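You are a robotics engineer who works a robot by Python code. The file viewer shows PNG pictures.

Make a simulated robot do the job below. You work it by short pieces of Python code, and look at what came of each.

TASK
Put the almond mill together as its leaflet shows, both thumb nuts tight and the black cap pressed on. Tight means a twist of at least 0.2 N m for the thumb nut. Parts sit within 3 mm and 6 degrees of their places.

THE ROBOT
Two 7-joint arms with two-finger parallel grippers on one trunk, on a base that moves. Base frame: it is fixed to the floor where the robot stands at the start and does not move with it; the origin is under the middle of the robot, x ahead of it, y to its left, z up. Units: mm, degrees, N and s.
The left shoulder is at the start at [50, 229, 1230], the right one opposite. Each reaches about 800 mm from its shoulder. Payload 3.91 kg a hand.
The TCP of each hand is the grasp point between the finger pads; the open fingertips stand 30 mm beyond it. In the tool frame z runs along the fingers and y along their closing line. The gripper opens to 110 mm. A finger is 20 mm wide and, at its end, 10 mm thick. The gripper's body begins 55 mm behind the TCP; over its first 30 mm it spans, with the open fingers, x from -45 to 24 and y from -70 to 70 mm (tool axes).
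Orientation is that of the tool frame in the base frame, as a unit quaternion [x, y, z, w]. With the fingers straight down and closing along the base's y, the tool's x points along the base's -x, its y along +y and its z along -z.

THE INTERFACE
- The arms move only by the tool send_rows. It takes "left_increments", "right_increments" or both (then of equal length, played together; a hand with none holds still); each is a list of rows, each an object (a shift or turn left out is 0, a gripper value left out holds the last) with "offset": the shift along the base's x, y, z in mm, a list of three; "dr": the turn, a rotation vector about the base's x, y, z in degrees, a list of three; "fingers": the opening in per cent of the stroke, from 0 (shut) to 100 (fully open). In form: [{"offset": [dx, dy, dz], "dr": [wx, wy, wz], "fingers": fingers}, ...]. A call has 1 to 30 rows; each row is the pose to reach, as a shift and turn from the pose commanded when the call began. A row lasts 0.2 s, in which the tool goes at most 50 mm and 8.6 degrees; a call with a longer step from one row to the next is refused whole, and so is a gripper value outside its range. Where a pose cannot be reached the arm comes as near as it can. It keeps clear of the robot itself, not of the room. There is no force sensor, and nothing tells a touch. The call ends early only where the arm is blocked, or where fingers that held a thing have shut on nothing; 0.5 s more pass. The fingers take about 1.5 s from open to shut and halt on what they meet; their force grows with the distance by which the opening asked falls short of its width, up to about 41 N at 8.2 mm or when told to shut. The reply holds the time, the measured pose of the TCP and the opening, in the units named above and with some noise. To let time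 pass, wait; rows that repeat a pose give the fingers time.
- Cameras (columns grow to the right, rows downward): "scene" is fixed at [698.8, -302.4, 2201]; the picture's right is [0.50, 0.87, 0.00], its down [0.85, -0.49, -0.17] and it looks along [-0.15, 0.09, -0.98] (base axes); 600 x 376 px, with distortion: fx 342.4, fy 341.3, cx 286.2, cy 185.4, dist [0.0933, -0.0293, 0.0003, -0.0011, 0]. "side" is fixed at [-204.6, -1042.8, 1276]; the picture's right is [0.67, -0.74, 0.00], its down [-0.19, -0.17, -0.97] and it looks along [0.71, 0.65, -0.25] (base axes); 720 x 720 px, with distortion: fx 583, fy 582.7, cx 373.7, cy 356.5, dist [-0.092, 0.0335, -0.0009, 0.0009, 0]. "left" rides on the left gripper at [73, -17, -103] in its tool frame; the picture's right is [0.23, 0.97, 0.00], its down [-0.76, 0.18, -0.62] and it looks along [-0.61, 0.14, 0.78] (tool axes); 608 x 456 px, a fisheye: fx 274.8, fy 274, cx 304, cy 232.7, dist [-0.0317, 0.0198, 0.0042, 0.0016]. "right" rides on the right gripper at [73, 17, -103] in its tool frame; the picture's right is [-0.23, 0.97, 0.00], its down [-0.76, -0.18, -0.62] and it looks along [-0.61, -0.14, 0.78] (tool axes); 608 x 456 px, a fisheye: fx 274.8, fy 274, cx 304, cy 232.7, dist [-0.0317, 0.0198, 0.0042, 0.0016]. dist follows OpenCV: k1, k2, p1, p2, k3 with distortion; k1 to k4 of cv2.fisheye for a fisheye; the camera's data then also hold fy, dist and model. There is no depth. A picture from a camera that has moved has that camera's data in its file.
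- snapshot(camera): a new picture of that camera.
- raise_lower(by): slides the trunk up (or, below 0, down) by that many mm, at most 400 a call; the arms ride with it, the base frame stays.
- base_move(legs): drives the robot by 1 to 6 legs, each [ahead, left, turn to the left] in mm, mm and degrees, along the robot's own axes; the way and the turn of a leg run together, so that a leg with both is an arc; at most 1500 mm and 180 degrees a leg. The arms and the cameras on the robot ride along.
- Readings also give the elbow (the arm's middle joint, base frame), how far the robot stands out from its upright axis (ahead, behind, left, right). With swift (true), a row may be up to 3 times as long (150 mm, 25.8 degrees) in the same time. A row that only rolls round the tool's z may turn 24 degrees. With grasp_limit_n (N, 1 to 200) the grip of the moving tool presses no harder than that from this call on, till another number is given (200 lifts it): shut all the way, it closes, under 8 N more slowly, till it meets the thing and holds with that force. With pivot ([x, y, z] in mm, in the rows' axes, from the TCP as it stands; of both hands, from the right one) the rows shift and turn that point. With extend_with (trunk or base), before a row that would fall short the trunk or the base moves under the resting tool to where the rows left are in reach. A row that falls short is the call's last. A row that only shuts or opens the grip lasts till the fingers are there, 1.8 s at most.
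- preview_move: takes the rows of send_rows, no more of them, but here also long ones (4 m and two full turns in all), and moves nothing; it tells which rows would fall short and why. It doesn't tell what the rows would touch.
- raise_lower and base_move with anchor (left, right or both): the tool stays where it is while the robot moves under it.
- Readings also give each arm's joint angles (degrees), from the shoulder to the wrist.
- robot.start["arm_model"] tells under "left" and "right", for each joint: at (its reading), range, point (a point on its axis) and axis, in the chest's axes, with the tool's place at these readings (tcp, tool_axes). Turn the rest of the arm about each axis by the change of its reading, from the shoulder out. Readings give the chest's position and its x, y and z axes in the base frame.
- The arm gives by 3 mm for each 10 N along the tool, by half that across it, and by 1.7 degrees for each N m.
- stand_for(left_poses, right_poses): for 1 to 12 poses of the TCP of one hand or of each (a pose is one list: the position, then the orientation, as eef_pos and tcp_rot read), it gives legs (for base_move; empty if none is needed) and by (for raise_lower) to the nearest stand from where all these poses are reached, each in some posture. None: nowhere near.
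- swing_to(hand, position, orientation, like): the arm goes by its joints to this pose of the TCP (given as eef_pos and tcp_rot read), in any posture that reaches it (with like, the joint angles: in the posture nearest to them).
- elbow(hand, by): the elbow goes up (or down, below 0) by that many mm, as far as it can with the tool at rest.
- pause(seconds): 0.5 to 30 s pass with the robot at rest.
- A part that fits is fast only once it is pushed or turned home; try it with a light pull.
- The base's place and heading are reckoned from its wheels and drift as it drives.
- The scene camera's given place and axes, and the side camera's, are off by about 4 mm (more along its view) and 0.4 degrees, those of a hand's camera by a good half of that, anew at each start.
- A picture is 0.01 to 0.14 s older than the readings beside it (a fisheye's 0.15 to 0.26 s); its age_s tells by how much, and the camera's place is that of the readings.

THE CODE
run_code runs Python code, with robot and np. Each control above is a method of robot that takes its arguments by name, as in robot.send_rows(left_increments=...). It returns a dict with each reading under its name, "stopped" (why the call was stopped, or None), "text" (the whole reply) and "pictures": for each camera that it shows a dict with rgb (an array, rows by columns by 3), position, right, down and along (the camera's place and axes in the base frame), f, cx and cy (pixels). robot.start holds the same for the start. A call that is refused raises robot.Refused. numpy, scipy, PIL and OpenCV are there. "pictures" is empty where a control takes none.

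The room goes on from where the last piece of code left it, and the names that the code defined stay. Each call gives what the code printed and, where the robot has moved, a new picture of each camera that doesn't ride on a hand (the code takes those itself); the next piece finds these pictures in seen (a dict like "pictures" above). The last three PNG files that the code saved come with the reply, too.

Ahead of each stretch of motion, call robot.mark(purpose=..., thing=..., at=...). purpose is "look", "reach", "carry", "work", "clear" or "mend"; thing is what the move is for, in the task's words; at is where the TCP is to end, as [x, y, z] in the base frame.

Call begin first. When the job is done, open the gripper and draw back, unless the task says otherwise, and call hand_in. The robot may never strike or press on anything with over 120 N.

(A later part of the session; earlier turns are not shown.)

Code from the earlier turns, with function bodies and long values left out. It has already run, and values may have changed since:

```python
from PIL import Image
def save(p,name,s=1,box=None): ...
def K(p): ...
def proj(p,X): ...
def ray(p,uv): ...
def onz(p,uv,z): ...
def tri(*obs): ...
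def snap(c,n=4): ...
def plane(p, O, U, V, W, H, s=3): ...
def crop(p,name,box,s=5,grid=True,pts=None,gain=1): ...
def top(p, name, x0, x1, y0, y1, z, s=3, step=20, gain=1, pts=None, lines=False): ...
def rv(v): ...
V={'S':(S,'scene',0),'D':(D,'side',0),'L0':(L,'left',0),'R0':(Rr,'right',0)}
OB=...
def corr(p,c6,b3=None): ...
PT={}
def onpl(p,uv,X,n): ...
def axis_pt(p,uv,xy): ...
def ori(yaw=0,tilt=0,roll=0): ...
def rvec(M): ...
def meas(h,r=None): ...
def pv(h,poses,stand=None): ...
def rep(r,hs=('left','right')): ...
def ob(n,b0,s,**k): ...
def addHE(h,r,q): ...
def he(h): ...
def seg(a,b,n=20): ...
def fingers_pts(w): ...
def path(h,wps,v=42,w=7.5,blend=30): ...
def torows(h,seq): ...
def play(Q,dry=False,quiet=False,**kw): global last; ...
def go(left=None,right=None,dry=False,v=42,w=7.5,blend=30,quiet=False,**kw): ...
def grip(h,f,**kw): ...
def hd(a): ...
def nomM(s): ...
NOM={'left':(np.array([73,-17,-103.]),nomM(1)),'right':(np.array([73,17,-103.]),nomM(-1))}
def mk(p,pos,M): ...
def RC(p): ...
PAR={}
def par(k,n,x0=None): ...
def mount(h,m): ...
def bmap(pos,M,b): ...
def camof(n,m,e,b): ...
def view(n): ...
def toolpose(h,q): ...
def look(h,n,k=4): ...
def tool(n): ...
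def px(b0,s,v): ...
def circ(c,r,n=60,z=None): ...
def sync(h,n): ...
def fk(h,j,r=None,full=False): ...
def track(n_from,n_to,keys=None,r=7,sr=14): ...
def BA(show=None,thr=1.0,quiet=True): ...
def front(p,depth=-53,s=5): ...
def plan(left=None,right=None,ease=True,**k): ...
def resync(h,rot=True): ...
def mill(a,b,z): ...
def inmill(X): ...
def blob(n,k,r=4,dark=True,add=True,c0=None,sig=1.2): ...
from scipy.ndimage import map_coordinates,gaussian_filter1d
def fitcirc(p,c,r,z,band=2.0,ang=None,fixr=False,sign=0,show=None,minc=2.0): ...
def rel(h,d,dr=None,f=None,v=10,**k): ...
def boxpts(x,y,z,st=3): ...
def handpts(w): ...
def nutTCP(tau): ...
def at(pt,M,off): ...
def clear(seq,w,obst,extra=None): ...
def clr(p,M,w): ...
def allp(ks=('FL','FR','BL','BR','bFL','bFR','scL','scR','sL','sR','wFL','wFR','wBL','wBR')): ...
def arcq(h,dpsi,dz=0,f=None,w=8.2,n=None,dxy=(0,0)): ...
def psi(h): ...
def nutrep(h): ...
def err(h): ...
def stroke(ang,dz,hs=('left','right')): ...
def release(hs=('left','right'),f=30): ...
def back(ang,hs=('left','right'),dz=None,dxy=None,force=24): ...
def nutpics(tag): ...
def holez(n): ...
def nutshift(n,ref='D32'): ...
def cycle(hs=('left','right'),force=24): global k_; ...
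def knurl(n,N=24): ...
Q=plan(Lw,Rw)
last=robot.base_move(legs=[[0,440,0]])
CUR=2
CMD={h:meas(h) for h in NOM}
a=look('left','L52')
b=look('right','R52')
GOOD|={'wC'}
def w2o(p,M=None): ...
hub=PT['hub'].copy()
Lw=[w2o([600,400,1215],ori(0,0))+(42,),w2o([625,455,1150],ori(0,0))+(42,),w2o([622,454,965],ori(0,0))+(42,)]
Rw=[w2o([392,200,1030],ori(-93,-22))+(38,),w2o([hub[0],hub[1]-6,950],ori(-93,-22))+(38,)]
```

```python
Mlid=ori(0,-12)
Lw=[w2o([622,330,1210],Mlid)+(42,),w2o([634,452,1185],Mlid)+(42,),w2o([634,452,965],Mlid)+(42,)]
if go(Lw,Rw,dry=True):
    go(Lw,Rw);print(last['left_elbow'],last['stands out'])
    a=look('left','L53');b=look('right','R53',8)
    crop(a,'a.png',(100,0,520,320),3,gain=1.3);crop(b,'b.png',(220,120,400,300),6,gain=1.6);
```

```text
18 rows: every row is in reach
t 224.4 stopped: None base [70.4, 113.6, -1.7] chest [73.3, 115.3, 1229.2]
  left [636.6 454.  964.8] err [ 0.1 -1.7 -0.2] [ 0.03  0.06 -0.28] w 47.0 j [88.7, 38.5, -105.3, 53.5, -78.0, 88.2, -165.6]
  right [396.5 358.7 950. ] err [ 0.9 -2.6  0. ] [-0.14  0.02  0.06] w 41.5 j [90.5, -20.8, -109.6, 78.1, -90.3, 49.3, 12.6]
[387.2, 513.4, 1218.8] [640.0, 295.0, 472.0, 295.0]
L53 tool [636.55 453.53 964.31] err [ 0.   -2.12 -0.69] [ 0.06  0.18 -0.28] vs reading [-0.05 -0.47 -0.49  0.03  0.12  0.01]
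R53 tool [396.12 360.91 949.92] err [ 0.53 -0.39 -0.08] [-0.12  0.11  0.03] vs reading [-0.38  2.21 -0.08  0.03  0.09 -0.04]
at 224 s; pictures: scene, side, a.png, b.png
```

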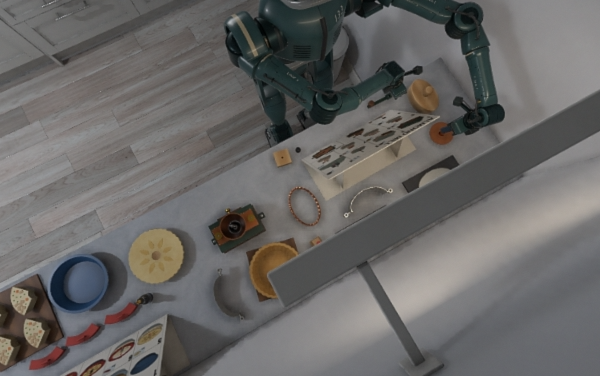

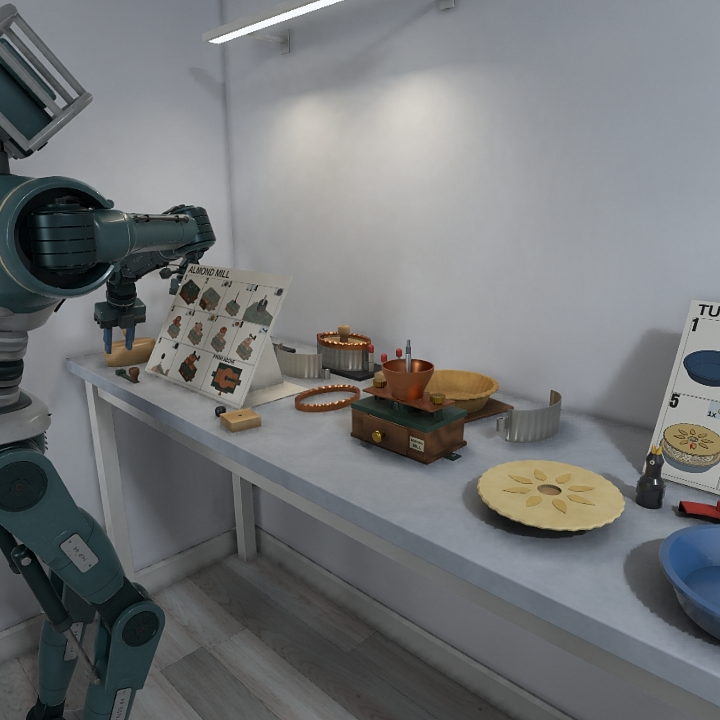

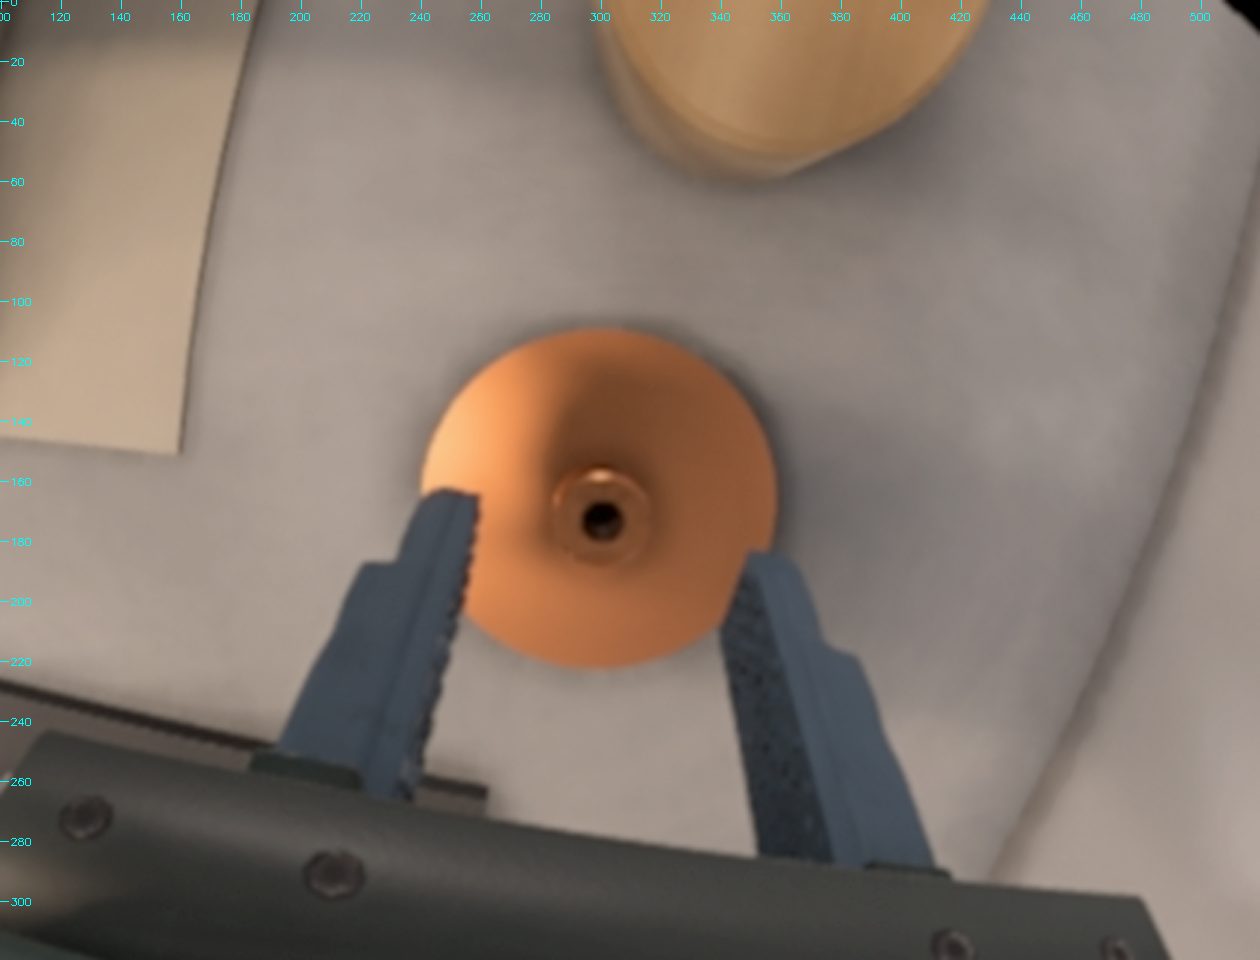

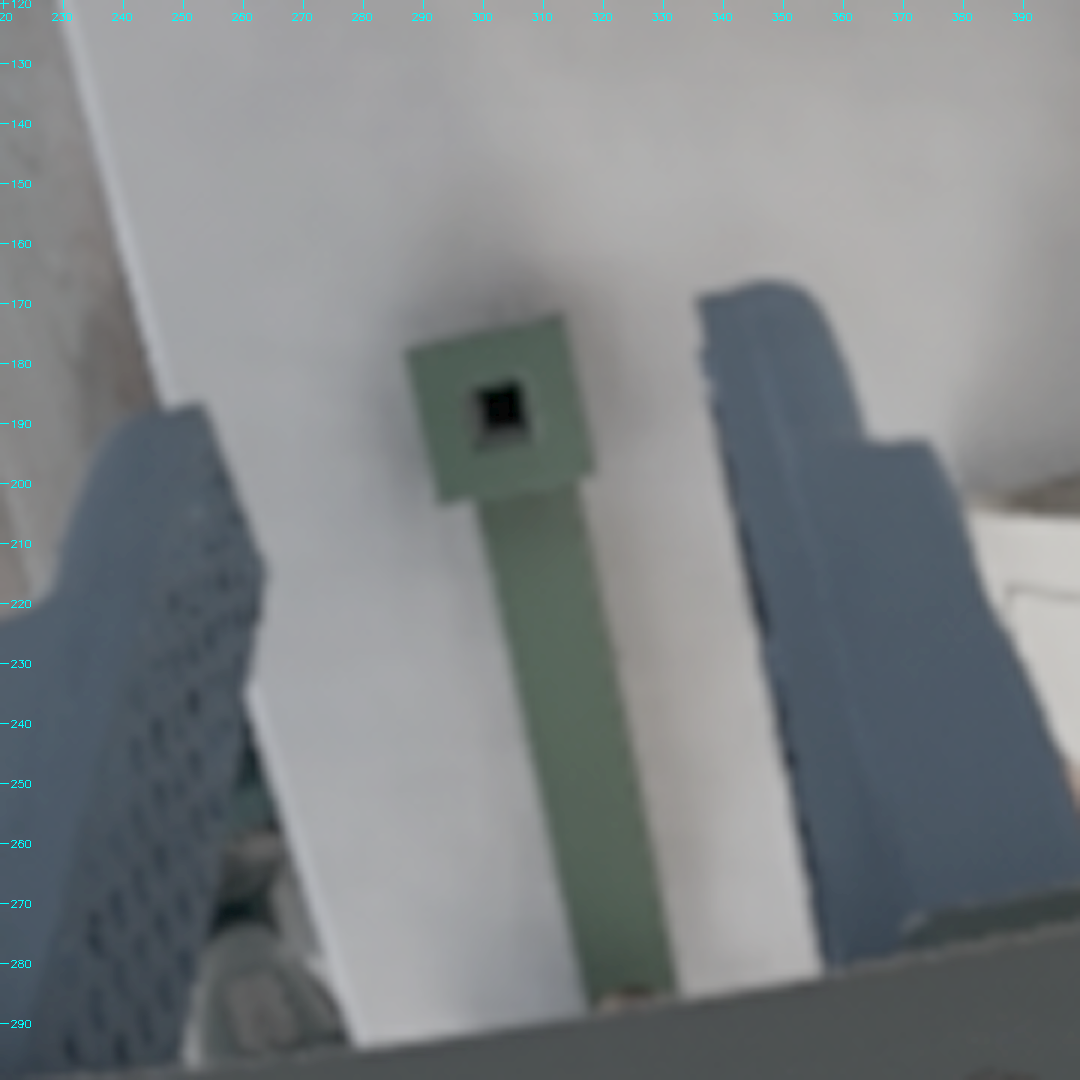

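```python
pL=view('L53');pR=view('R53')
save(pL,'a.png') if False else None
Image.fromarray(np.hstack([pL['rgb'],pR['rgb']])).save('a.png')
crop(pL,'b.png',(210,90,400,280),5)
crop(pR,'c.png',(250,130,360,260),8)
```

```text
at 224 s; pictures: a.png, b.png, c.png
```

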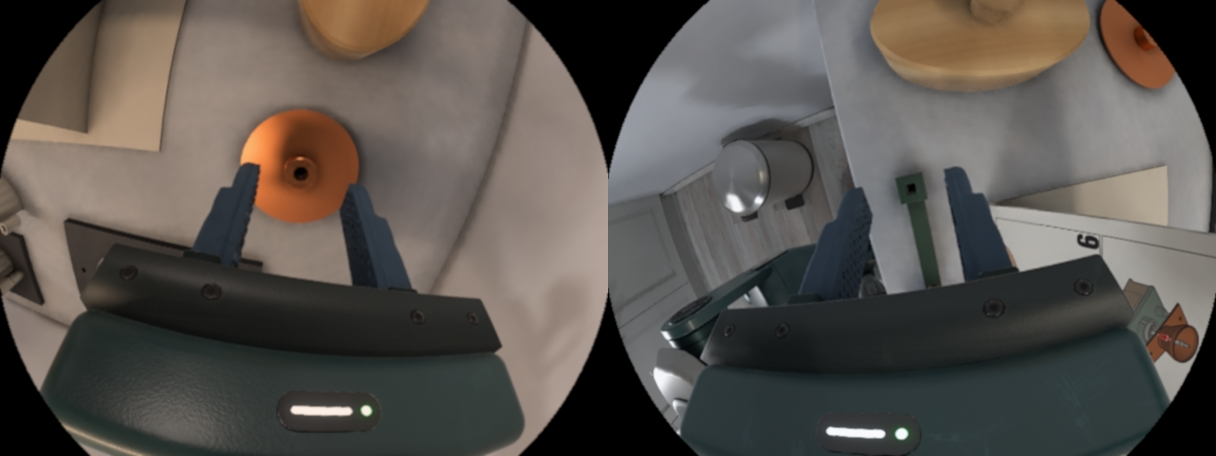

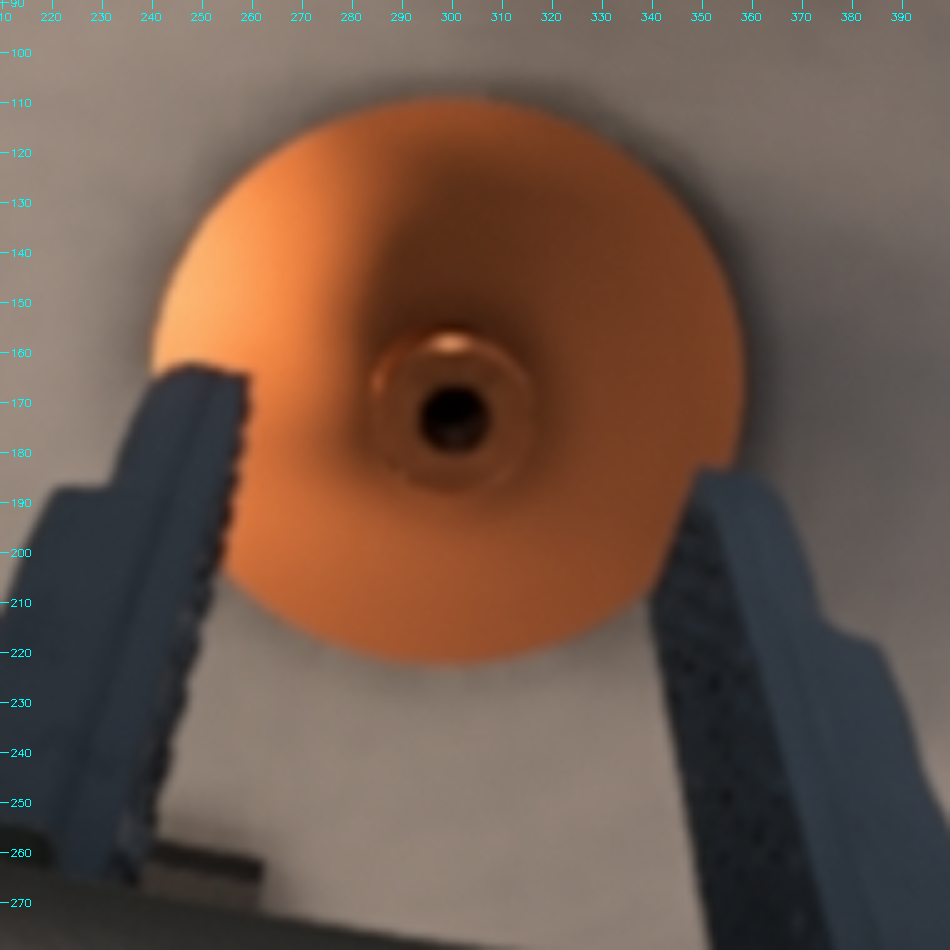

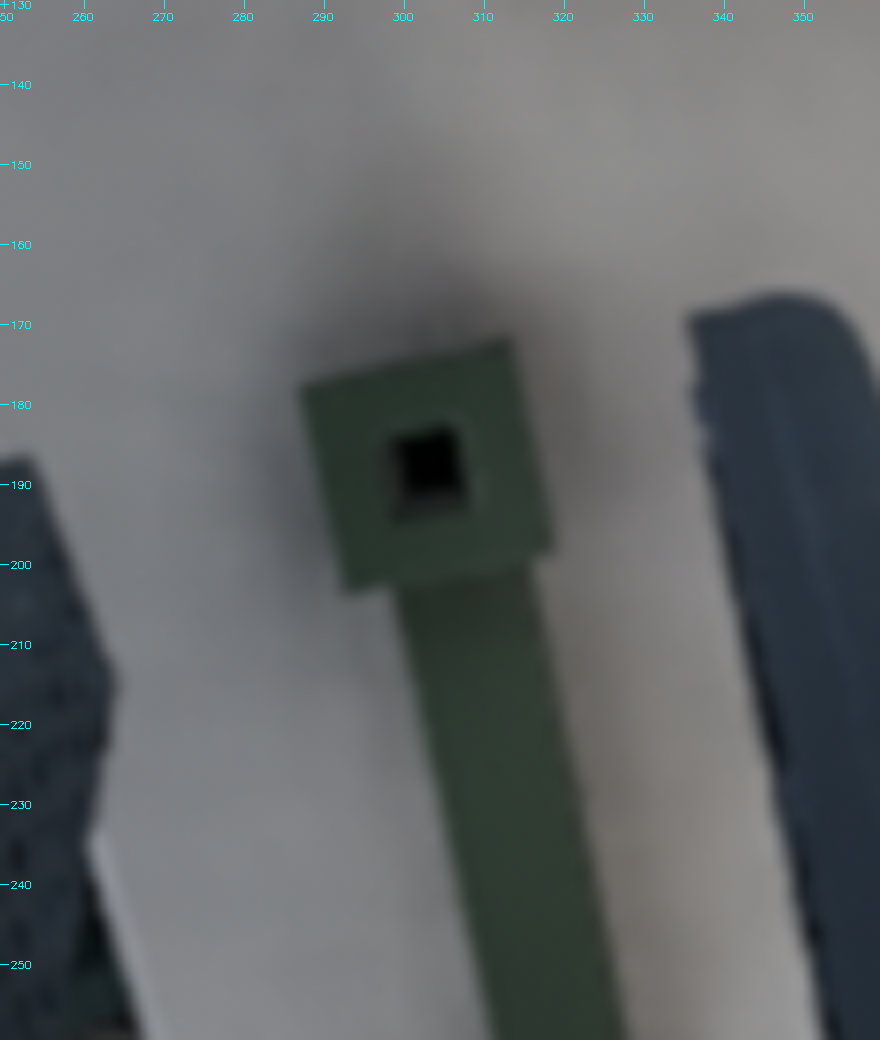

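```python
print(list(V.keys()))
print(pL['position'],pR['position'],tool('L53')[0],tool('R53')[0])
for z in (863,867,871):
    c=onz(pL,(300,165),z);fitcirc(pL,c,46,z,band=3,ang=[(-40,50),(100,280)])
for z in (880,885,890):
    c=onz(pL,(300.5,173.3),z);fitcirc(pL,c,5,z,band=1.5,sign=1);fitcirc(pL,c,11.5,z,band=1.5)
hub=[(286.7,177.8),(313.2,171.7),(318.9,198.2),(292.6,204.1)]
for z in (868,871,874):
    X=onz(pR,hub,z);print(z,X.mean(0).round(2),np.linalg.norm(X-np.roll(X,1,0),axis=1).round(2),[round(np.degrees(np.arctan2(*(X[i]-X[i-1])[1::-1])),1) for i in range(4)])
crop(pR,'a.png',(480,0,580,100),9,gain=1.3)
import os;print([f for f in os.listdir('.') if f.endswith('png')])
```

```text
['S', 'D', 'L0', 'R0', 'L1', 'R1', 'L2', 'R2', 'L3', 'R3', 'L4', 'R4', 'L5', 'R5', 'R6', 'L6', 'L7', 'R7', 'D7', 'L8', 'R8', 'L9', 'R9', 'L10', 'R10', 'L11', 'R11', 'R12', 'R13', 'D13', 'R14', 'R15', 'R16', 'L17', 'R17', 'L18', 'L19', 'L20', 'L21', 'R21', 'D21', 'L22', 'R22', 'L23', 'R23', 'D23', 'L24', 'R24', 'L25', 'R25', 'L26', 'R26', 'D26', 'R27', 'R28', 'L28', 'R29', 'R30', 'L30', 'R31', 'L31', 'L32', 'R32', 'D32', 'D29', 'L33', 'R33', 'D33', 'L34', 'R34', 'D34', 'L35', 'R35', 'D35', 'L36', 'R36', 'D36', 'L37', 'R37', 'D37', 'L38', 'R38', 'D38', 'L39', 'R39', 'D39', 'L40', 'R40', 'D40', 'L41', 'R41', 'D41', 'L42', 'R42', 'D42', 'L43', 'R43', 'D43', 'L44', 'R44', 'D44', 'L45', 'R45', 'D45', 'L46', 'R46', 'D46', 'L47', 'R47', 'D47', 'L48', 'R48', 'D48', 'L49', 'R49', 'D49', 'L50', 'R50', 'D50', 'S50', 'L51', 'D51', 'L52', 'R52', 'L53', 'R53']
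[ 585.72003722  434.32254967 1077.47621659] [ 415.59171595  383.31744706 1065.10512186] [634.02220784 449.87856839 964.31148215] [394.45259597 355.05014029 949.9175398 ]
circle [633.6  452.65] r 47.78 z 863 n 68 / 68 mad 0.09
circle [632.71 452.3 ] r 46.89 z 867 n 68 / 68 mad 0.09
circle [631.81 451.96] r 45.99 z 871 n 68 / 68 mad 0.10
circle [633.59 452.69] r 5.23 z 880 n 90 / 90 mad 0.00
circle [633.   452.37] r 12.27 z 880 n 75 / 90 mad 0.11
circle [632.38 452.22] r 5.10 z 885 n 90 / 90 mad 0.00
circle [631.8  451.92] r 11.96 z 885 n 75 / 90 mad 0.12
circle [631.17 451.75] r 4.97 z 890 n 90 / 90 mad 0.01
circle [630.6  451.46] r 11.65 z 890 n 75 / 90 mad 0.11
868 [391.61 361.49 868.  ] [19.98 19.71 19.85 19.86] [np.float64(86.8), np.float64(-1.8), np.float64(-92.8), np.float64(178.5)]
871 [391.98 361.83 871.  ] [19.68 19.41 19.54 19.55] [np.float64(86.8), np.float64(-1.8), np.float64(-92.8), np.float64(178.5)]
874 [392.34 362.16 874.  ] [19.38 19.11 19.24 19.25] [np.float64(86.8), np.float64(-1.8), np.float64(-92.8), np.float64(178.5)]
['r.png', 'a.png', 'c.png', 's.png', 'l.png', 'b.png']
at 224 s; pictures: a.png
```

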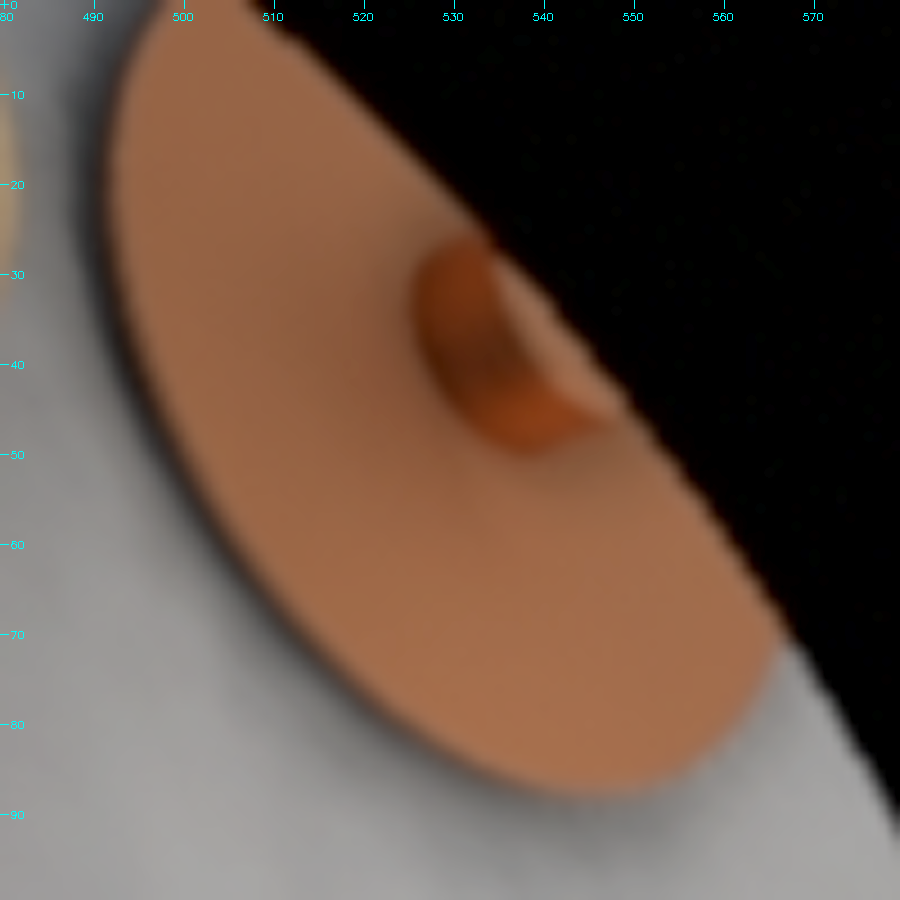

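```python
for z in (863,867,871):
    fitcirc(pR,(632.5,452.3),47,z,band=4,ang=[(150,290)])
ims=[]
for z in (867,):
    c=np.array([632.7,452.3])
    pts=np.vstack([circ(np.r_[c,z],47),circ(np.r_[c,z],12),circ(np.r_[c,z+16.6],12)])
    crop(pR,'a.png',(480,0,580,100),9,gain=1.3,pts=pts)
Image.fromarray(np.vstack([np.hstack([V['L52'][0]['rgb'],V['R52'][0]['rgb']]),np.hstack([V['L51'][0]['rgb'],V['L0'][0]['rgb']])])).save('b.png')
V['D53']=(snap('side',8),'side',0);V['S53']=(snap('scene',8),'scene',0)
pD=view('D53');print(proj(pD,[[392,362,870],[632,452,870]]))
Image.fromarray(pD['rgb']).save('c.png')
```

```text
circle [632.1 455.1] r 47.42 z 863 n 35 / 35 mad 0.19
circle [627.65 453.53] r 46.30 z 867 n 35 / 35 mad 0.21
circle [623.44 452.13] r 45.40 z 871 n 35 / 35 mad 0.20
[[120.24258374 370.48084919]
 [185.81433973 347.75611353]]
at 224 s; pictures: a.png, b.png, c.png
```

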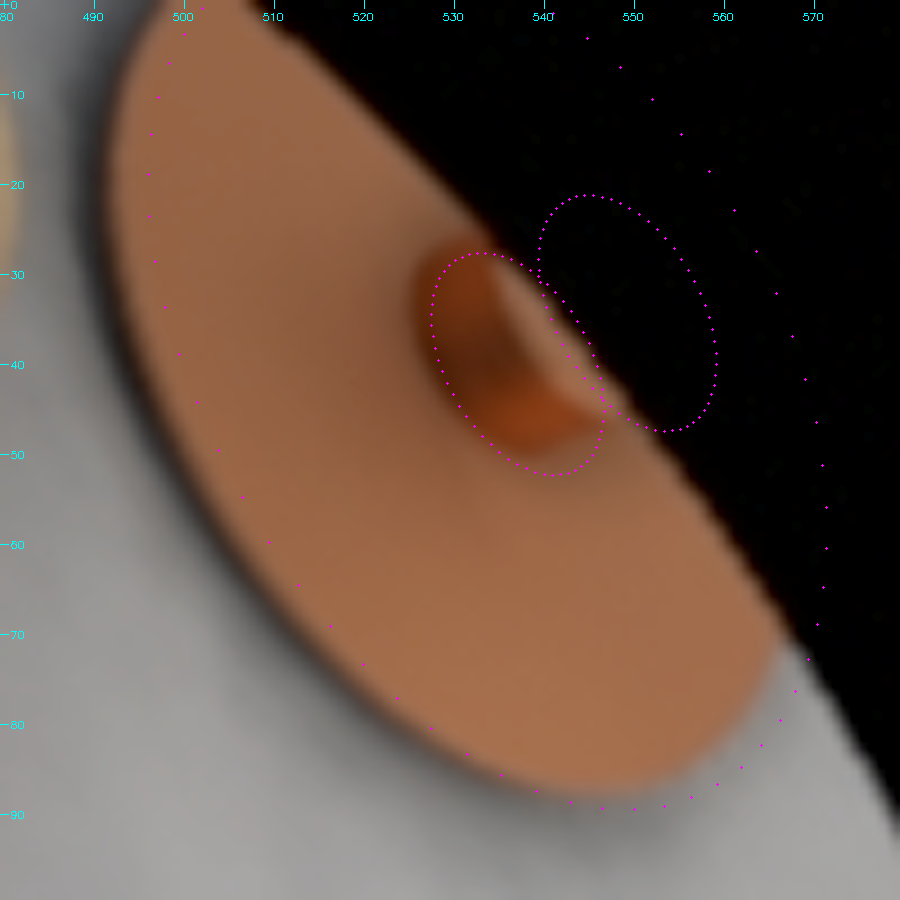

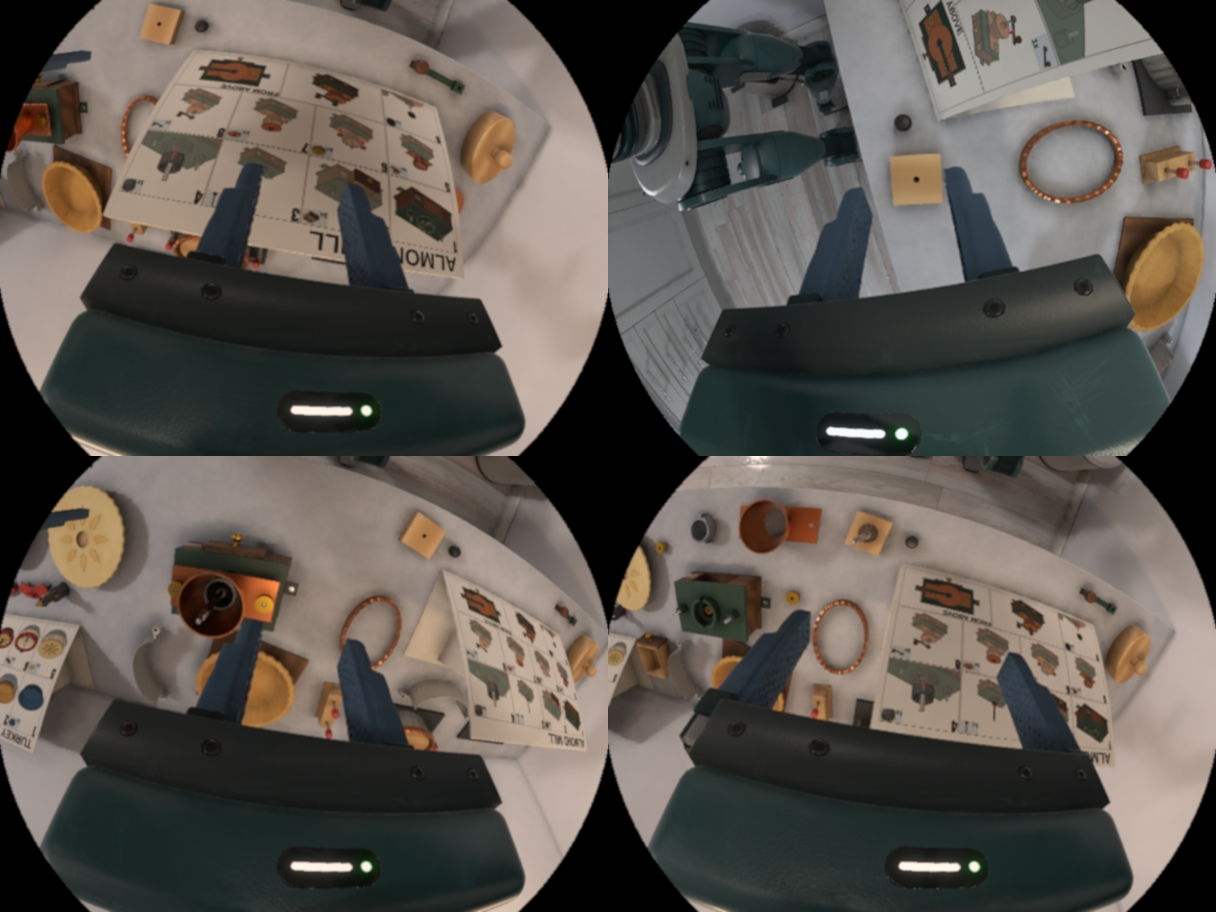

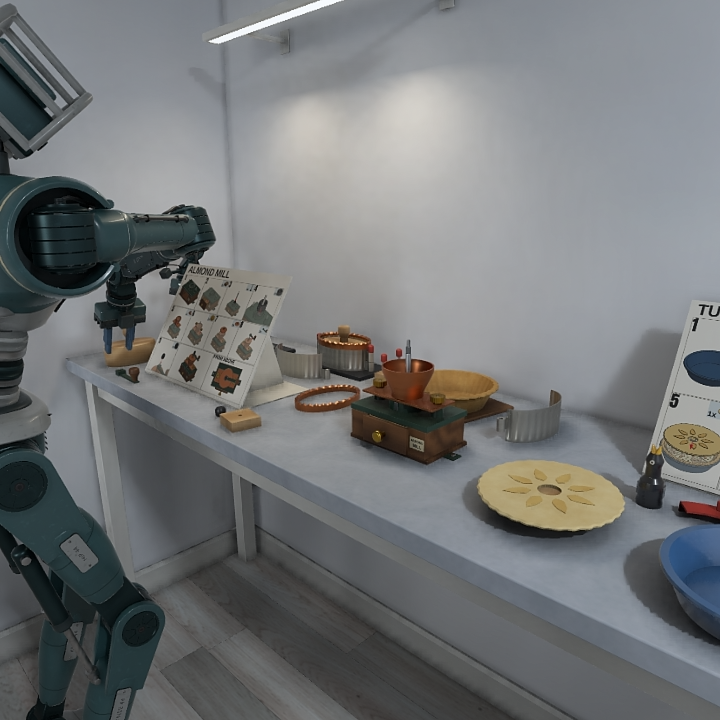

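```python
c=np.array([632.1,455.1])
for z in (863,865,867): fitcirc(pR,c,12.2,z,band=3,ang=[(120,280)],fixr=True,sign=1)
for z in (875,877,879): fitcirc(pR,c,12.2,z,band=3,ang=[(170,270)],fixr=True,sign=-1)
pts=np.vstack([circ(np.r_[c,863],47.4),circ(np.r_[c,865],12.2),circ(np.r_[c,877],12.2)])
crop(pR,'a.png',(480,0,580,100),9,gain=1.3,pts=pts)
a=crop(view('L52'),None,(100,40,470,290),4,grid=False,gain=1.2)
Image.fromarray(a[::-1,::-1]).save('b.png')
a=crop(view('R52'),None,(280,0,520,140),6,grid=False,gain=1.2)
Image.fromarray(np.rot90(a)).save('c.png')
```

```text
circle [634.5  455.28] r 12.20 z 863 n 40 / 40 mad 0.13
circle [632.46 454.61] r 12.20 z 865 n 40 / 40 mad 0.13
circle [630.43 453.96] r 12.20 z 867 n 40 / 40 mad 0.19
circle [636.77 456.12] r 12.20 z 875 n 25 / 25 mad 0.20
circle [634.55 455.45] r 12.20 z 877 n 25 / 25 mad 0.20
circle [632.34 454.74] r 12.20 z 879 n 25 / 25 mad 0.20
at 224 s; pictures: a.png, b.png, c.png
```

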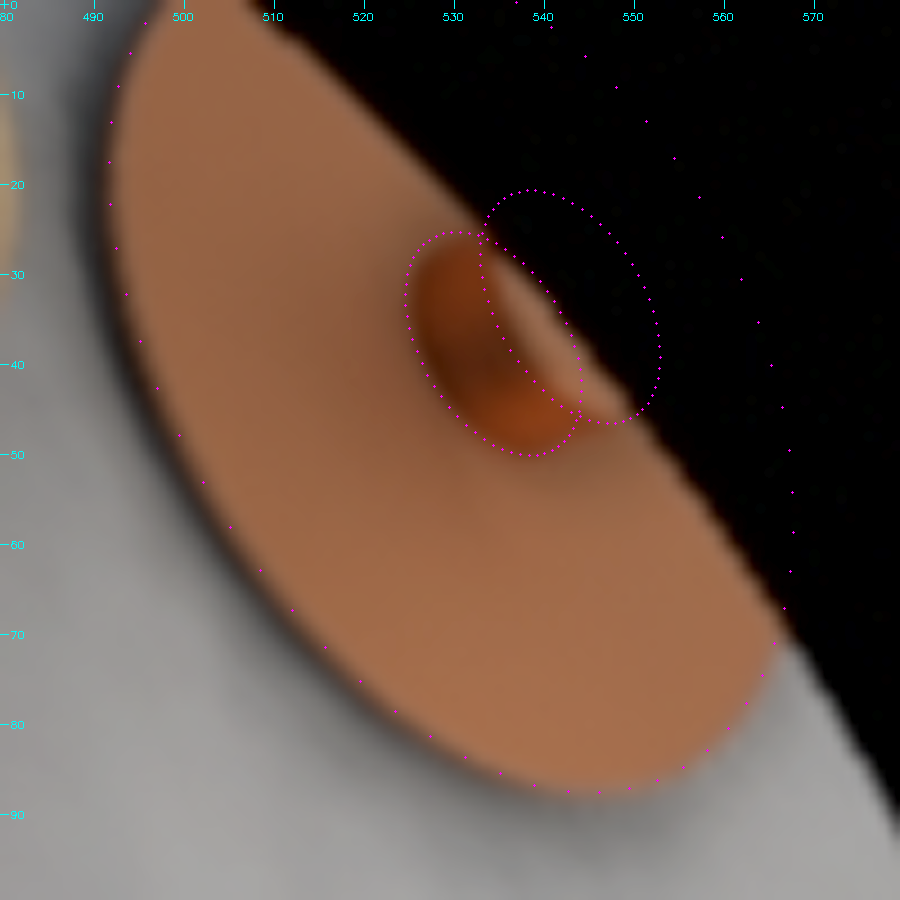

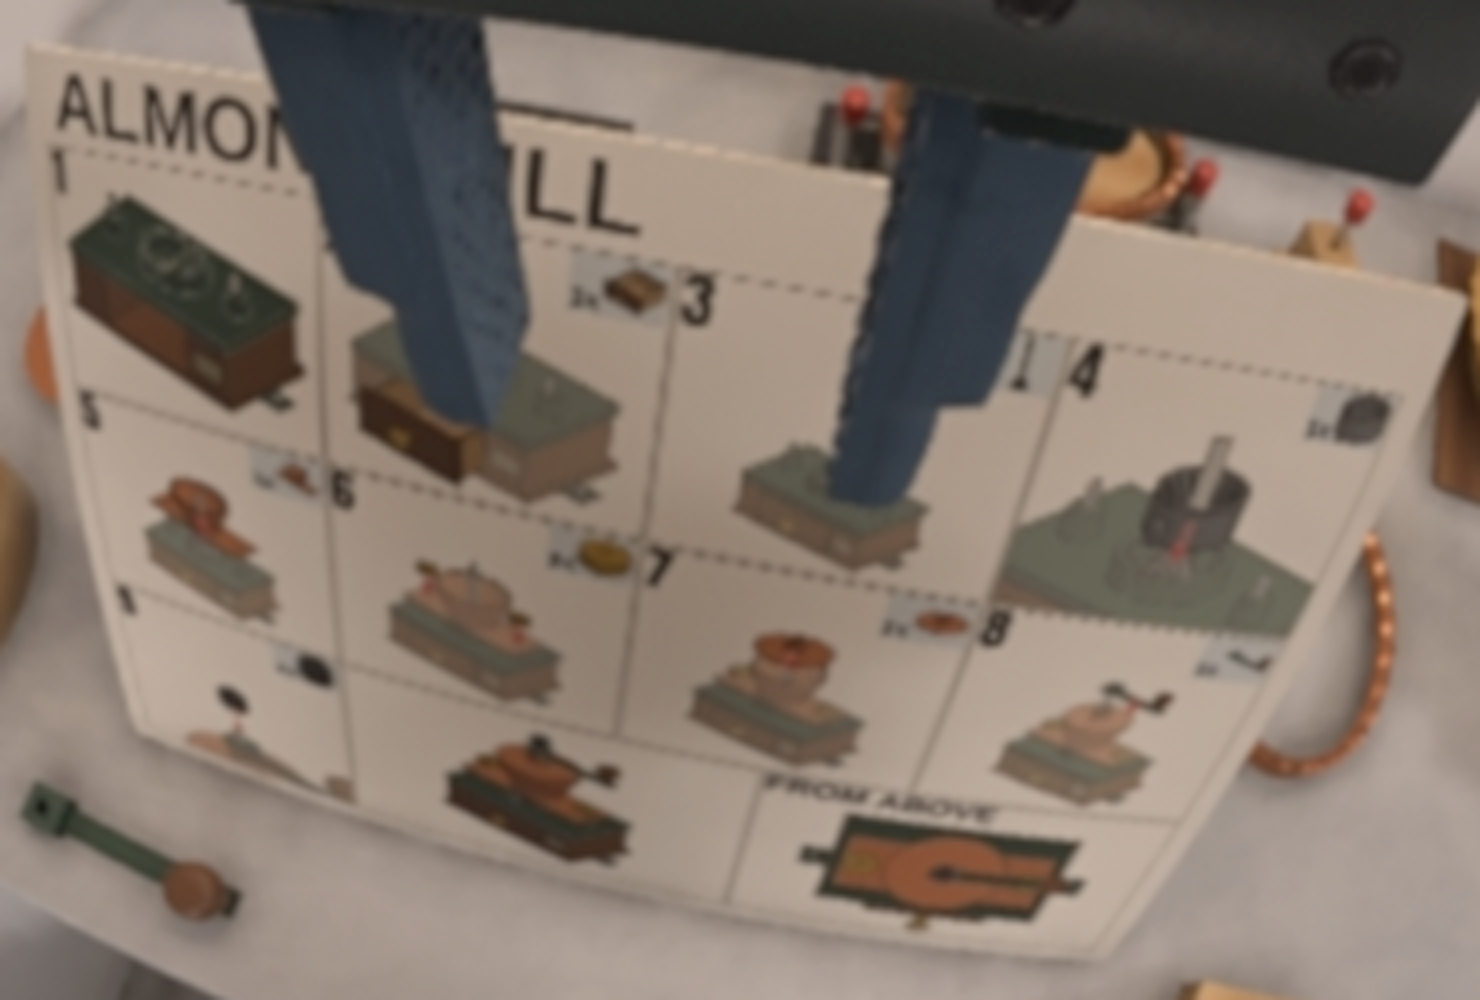

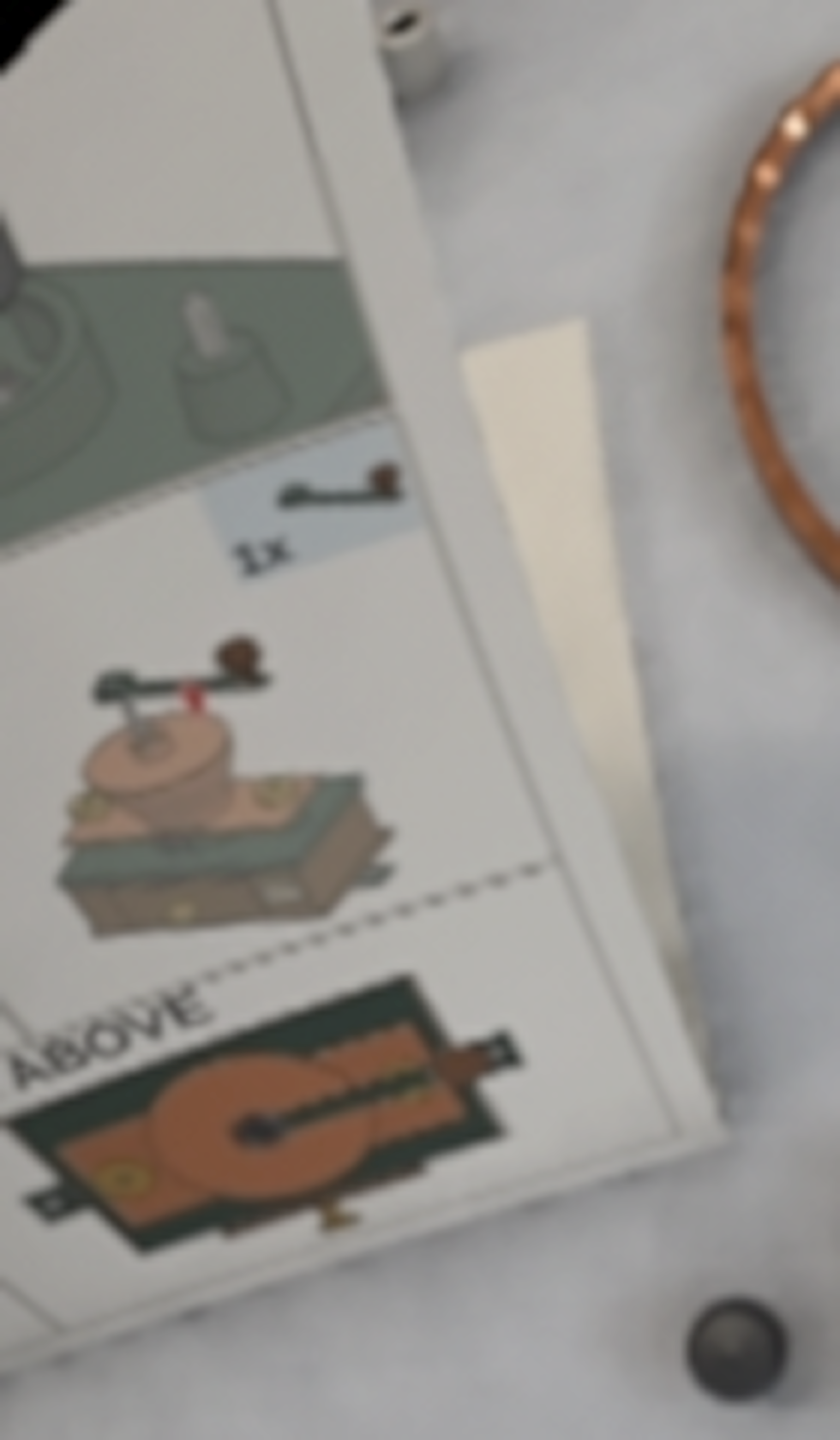

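```python
top(pR,'a.png',360,425,280,385,865,s=9,step=10,gain=1.4,lines=True)
# arm edges
img=pR['rgb'].astype(float).mean(2)
E=[]
for y in np.arange(298,348,2.):
    xs=np.arange(378,402,.1);m=proj(pR,np.c_[xs,np.full(len(xs),y),np.full(len(xs),865)])
    g=gaussian_filter1d(map_coordinates(img,[m[:,1],m[:,0]],order=1),5,order=1)
    E.append((y,xs[np.argmin(g)],xs[np.argmax(g)]))
E=np.array(E);print(E.round(1)[::3]);k=np.polyfit(E[:,0],E[:,1:].mean(1),1);print(np.degrees(np.arctan(k[0])),np.polyval(k,361.8))
for n,h in(('L53','left'),('R53','right')):
    p,M=tool(n);print(h,w2o(p),CMD[h][0],meas(h)[0],rvec(M@ori(0,-12).T) if h=='left' else rvec(M@ori(-93,-22).T))
```

```text
[[298.  382.1 395.6]
 [304.  382.5 395.9]
 [310.  382.8 396.3]
 [316.  383.1 396.7]
 [322.  383.5 397. ]
 [328.  383.8 397.5]
 [334.  384.2 397.5]
 [340.  384.5 397.8]
 [346.  384.8 398.2]]
3.1415049445258405 392.3924076923109
left [636.55162101 453.53201853 964.31148215] [636.54895564 455.65356471 965.        ] [636.6 454.  964.8] [ 0.05350249  0.1813201  -0.27563249]
right [396.11866322 360.91440407 949.9175398 ] [395.58615049 361.29996397 950.        ] [396.5 358.7 950. ] [-0.11790854  0.11091084  0.02533779]
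at 224 s; pictures: a.png
```

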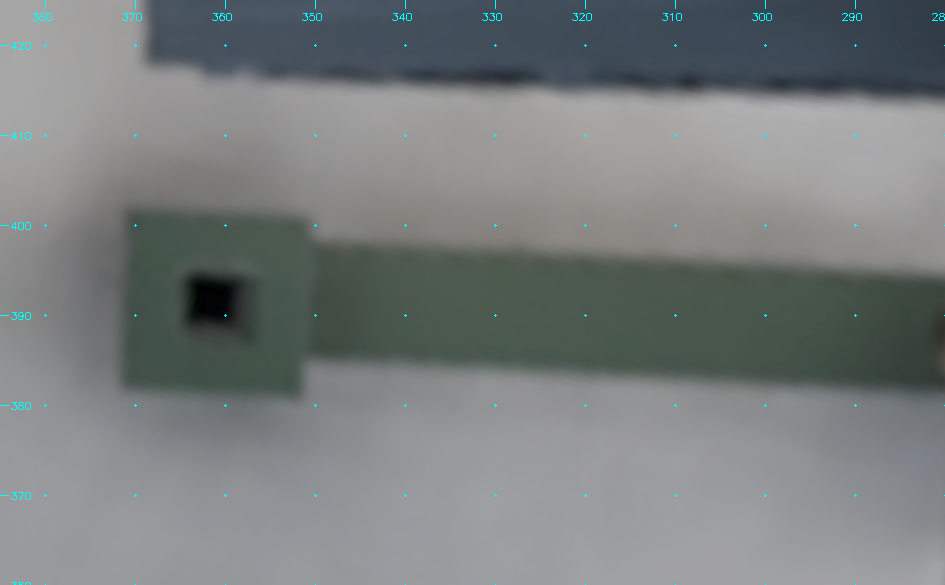

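```python
Mcr=ori(-93.1,-22)
tl=w2o(np.array([635.4,452.6,902.5]),Mlid);tr=w2o(np.array([391.7,356.0,895.0]),Mcr)
robot.mark(purpose='reach',thing='lid and crank',at=tl[0].round().tolist())
go(left=[(tl[0],tl[1],None,25)],right=[(tr[0],tr[1],None,25)],v=25)
print(err('left').round(1),err('right').round(1))
pL=look('left','L54');pR=look('right','R54')
Image.fromarray(np.hstack([pL['rgb'],pR['rgb']])).save('a.png')
crop(pL,'b.png',(200,60,400,260),5)
crop(pR,'c.png',(240,120,370,250),8)
```

```text
t 226.0 stopped: None base [70.4, 113.6, -1.7] chest [74.4, 115.0, 1229.7]
  left [637.9 455.8 902. ] err [-0.1 -0.4 -0.5] [ 0.03  0.06 -0.28] w 47.0 j [81.5, 34.6, -105.5, 45.8, -78.2, 82.4, -169.1]
  right [394.9 360.3 894.3] err [ 1.5 -1.6 -0.7] [-0.14  0.02  0.16] w 41.5 j [78.7, -20.9, -110.2, 73.5, -100.4, 50.2, 11.4]
[-0.1 -0.4 -0.5  0.   0.1 -0.3] [ 1.5 -1.6 -0.7 -0.1  0.   0.2]
L54 tool [639.14 456.01 901.45] err [ 1.19 -0.23 -1.05] [ 0.03  0.13 -0.24] vs reading [ 1.24  0.21 -0.55  0.    0.07  0.04]
R54 tool [393.19 360.98 895.21] err [-0.19 -0.91  0.21] [-0.   -0.03  0.05] vs reading [-1.71  0.68  0.91  0.14 -0.05 -0.12]
at 226 s; pictures: scene, side, a.png, b.png, c.png
```

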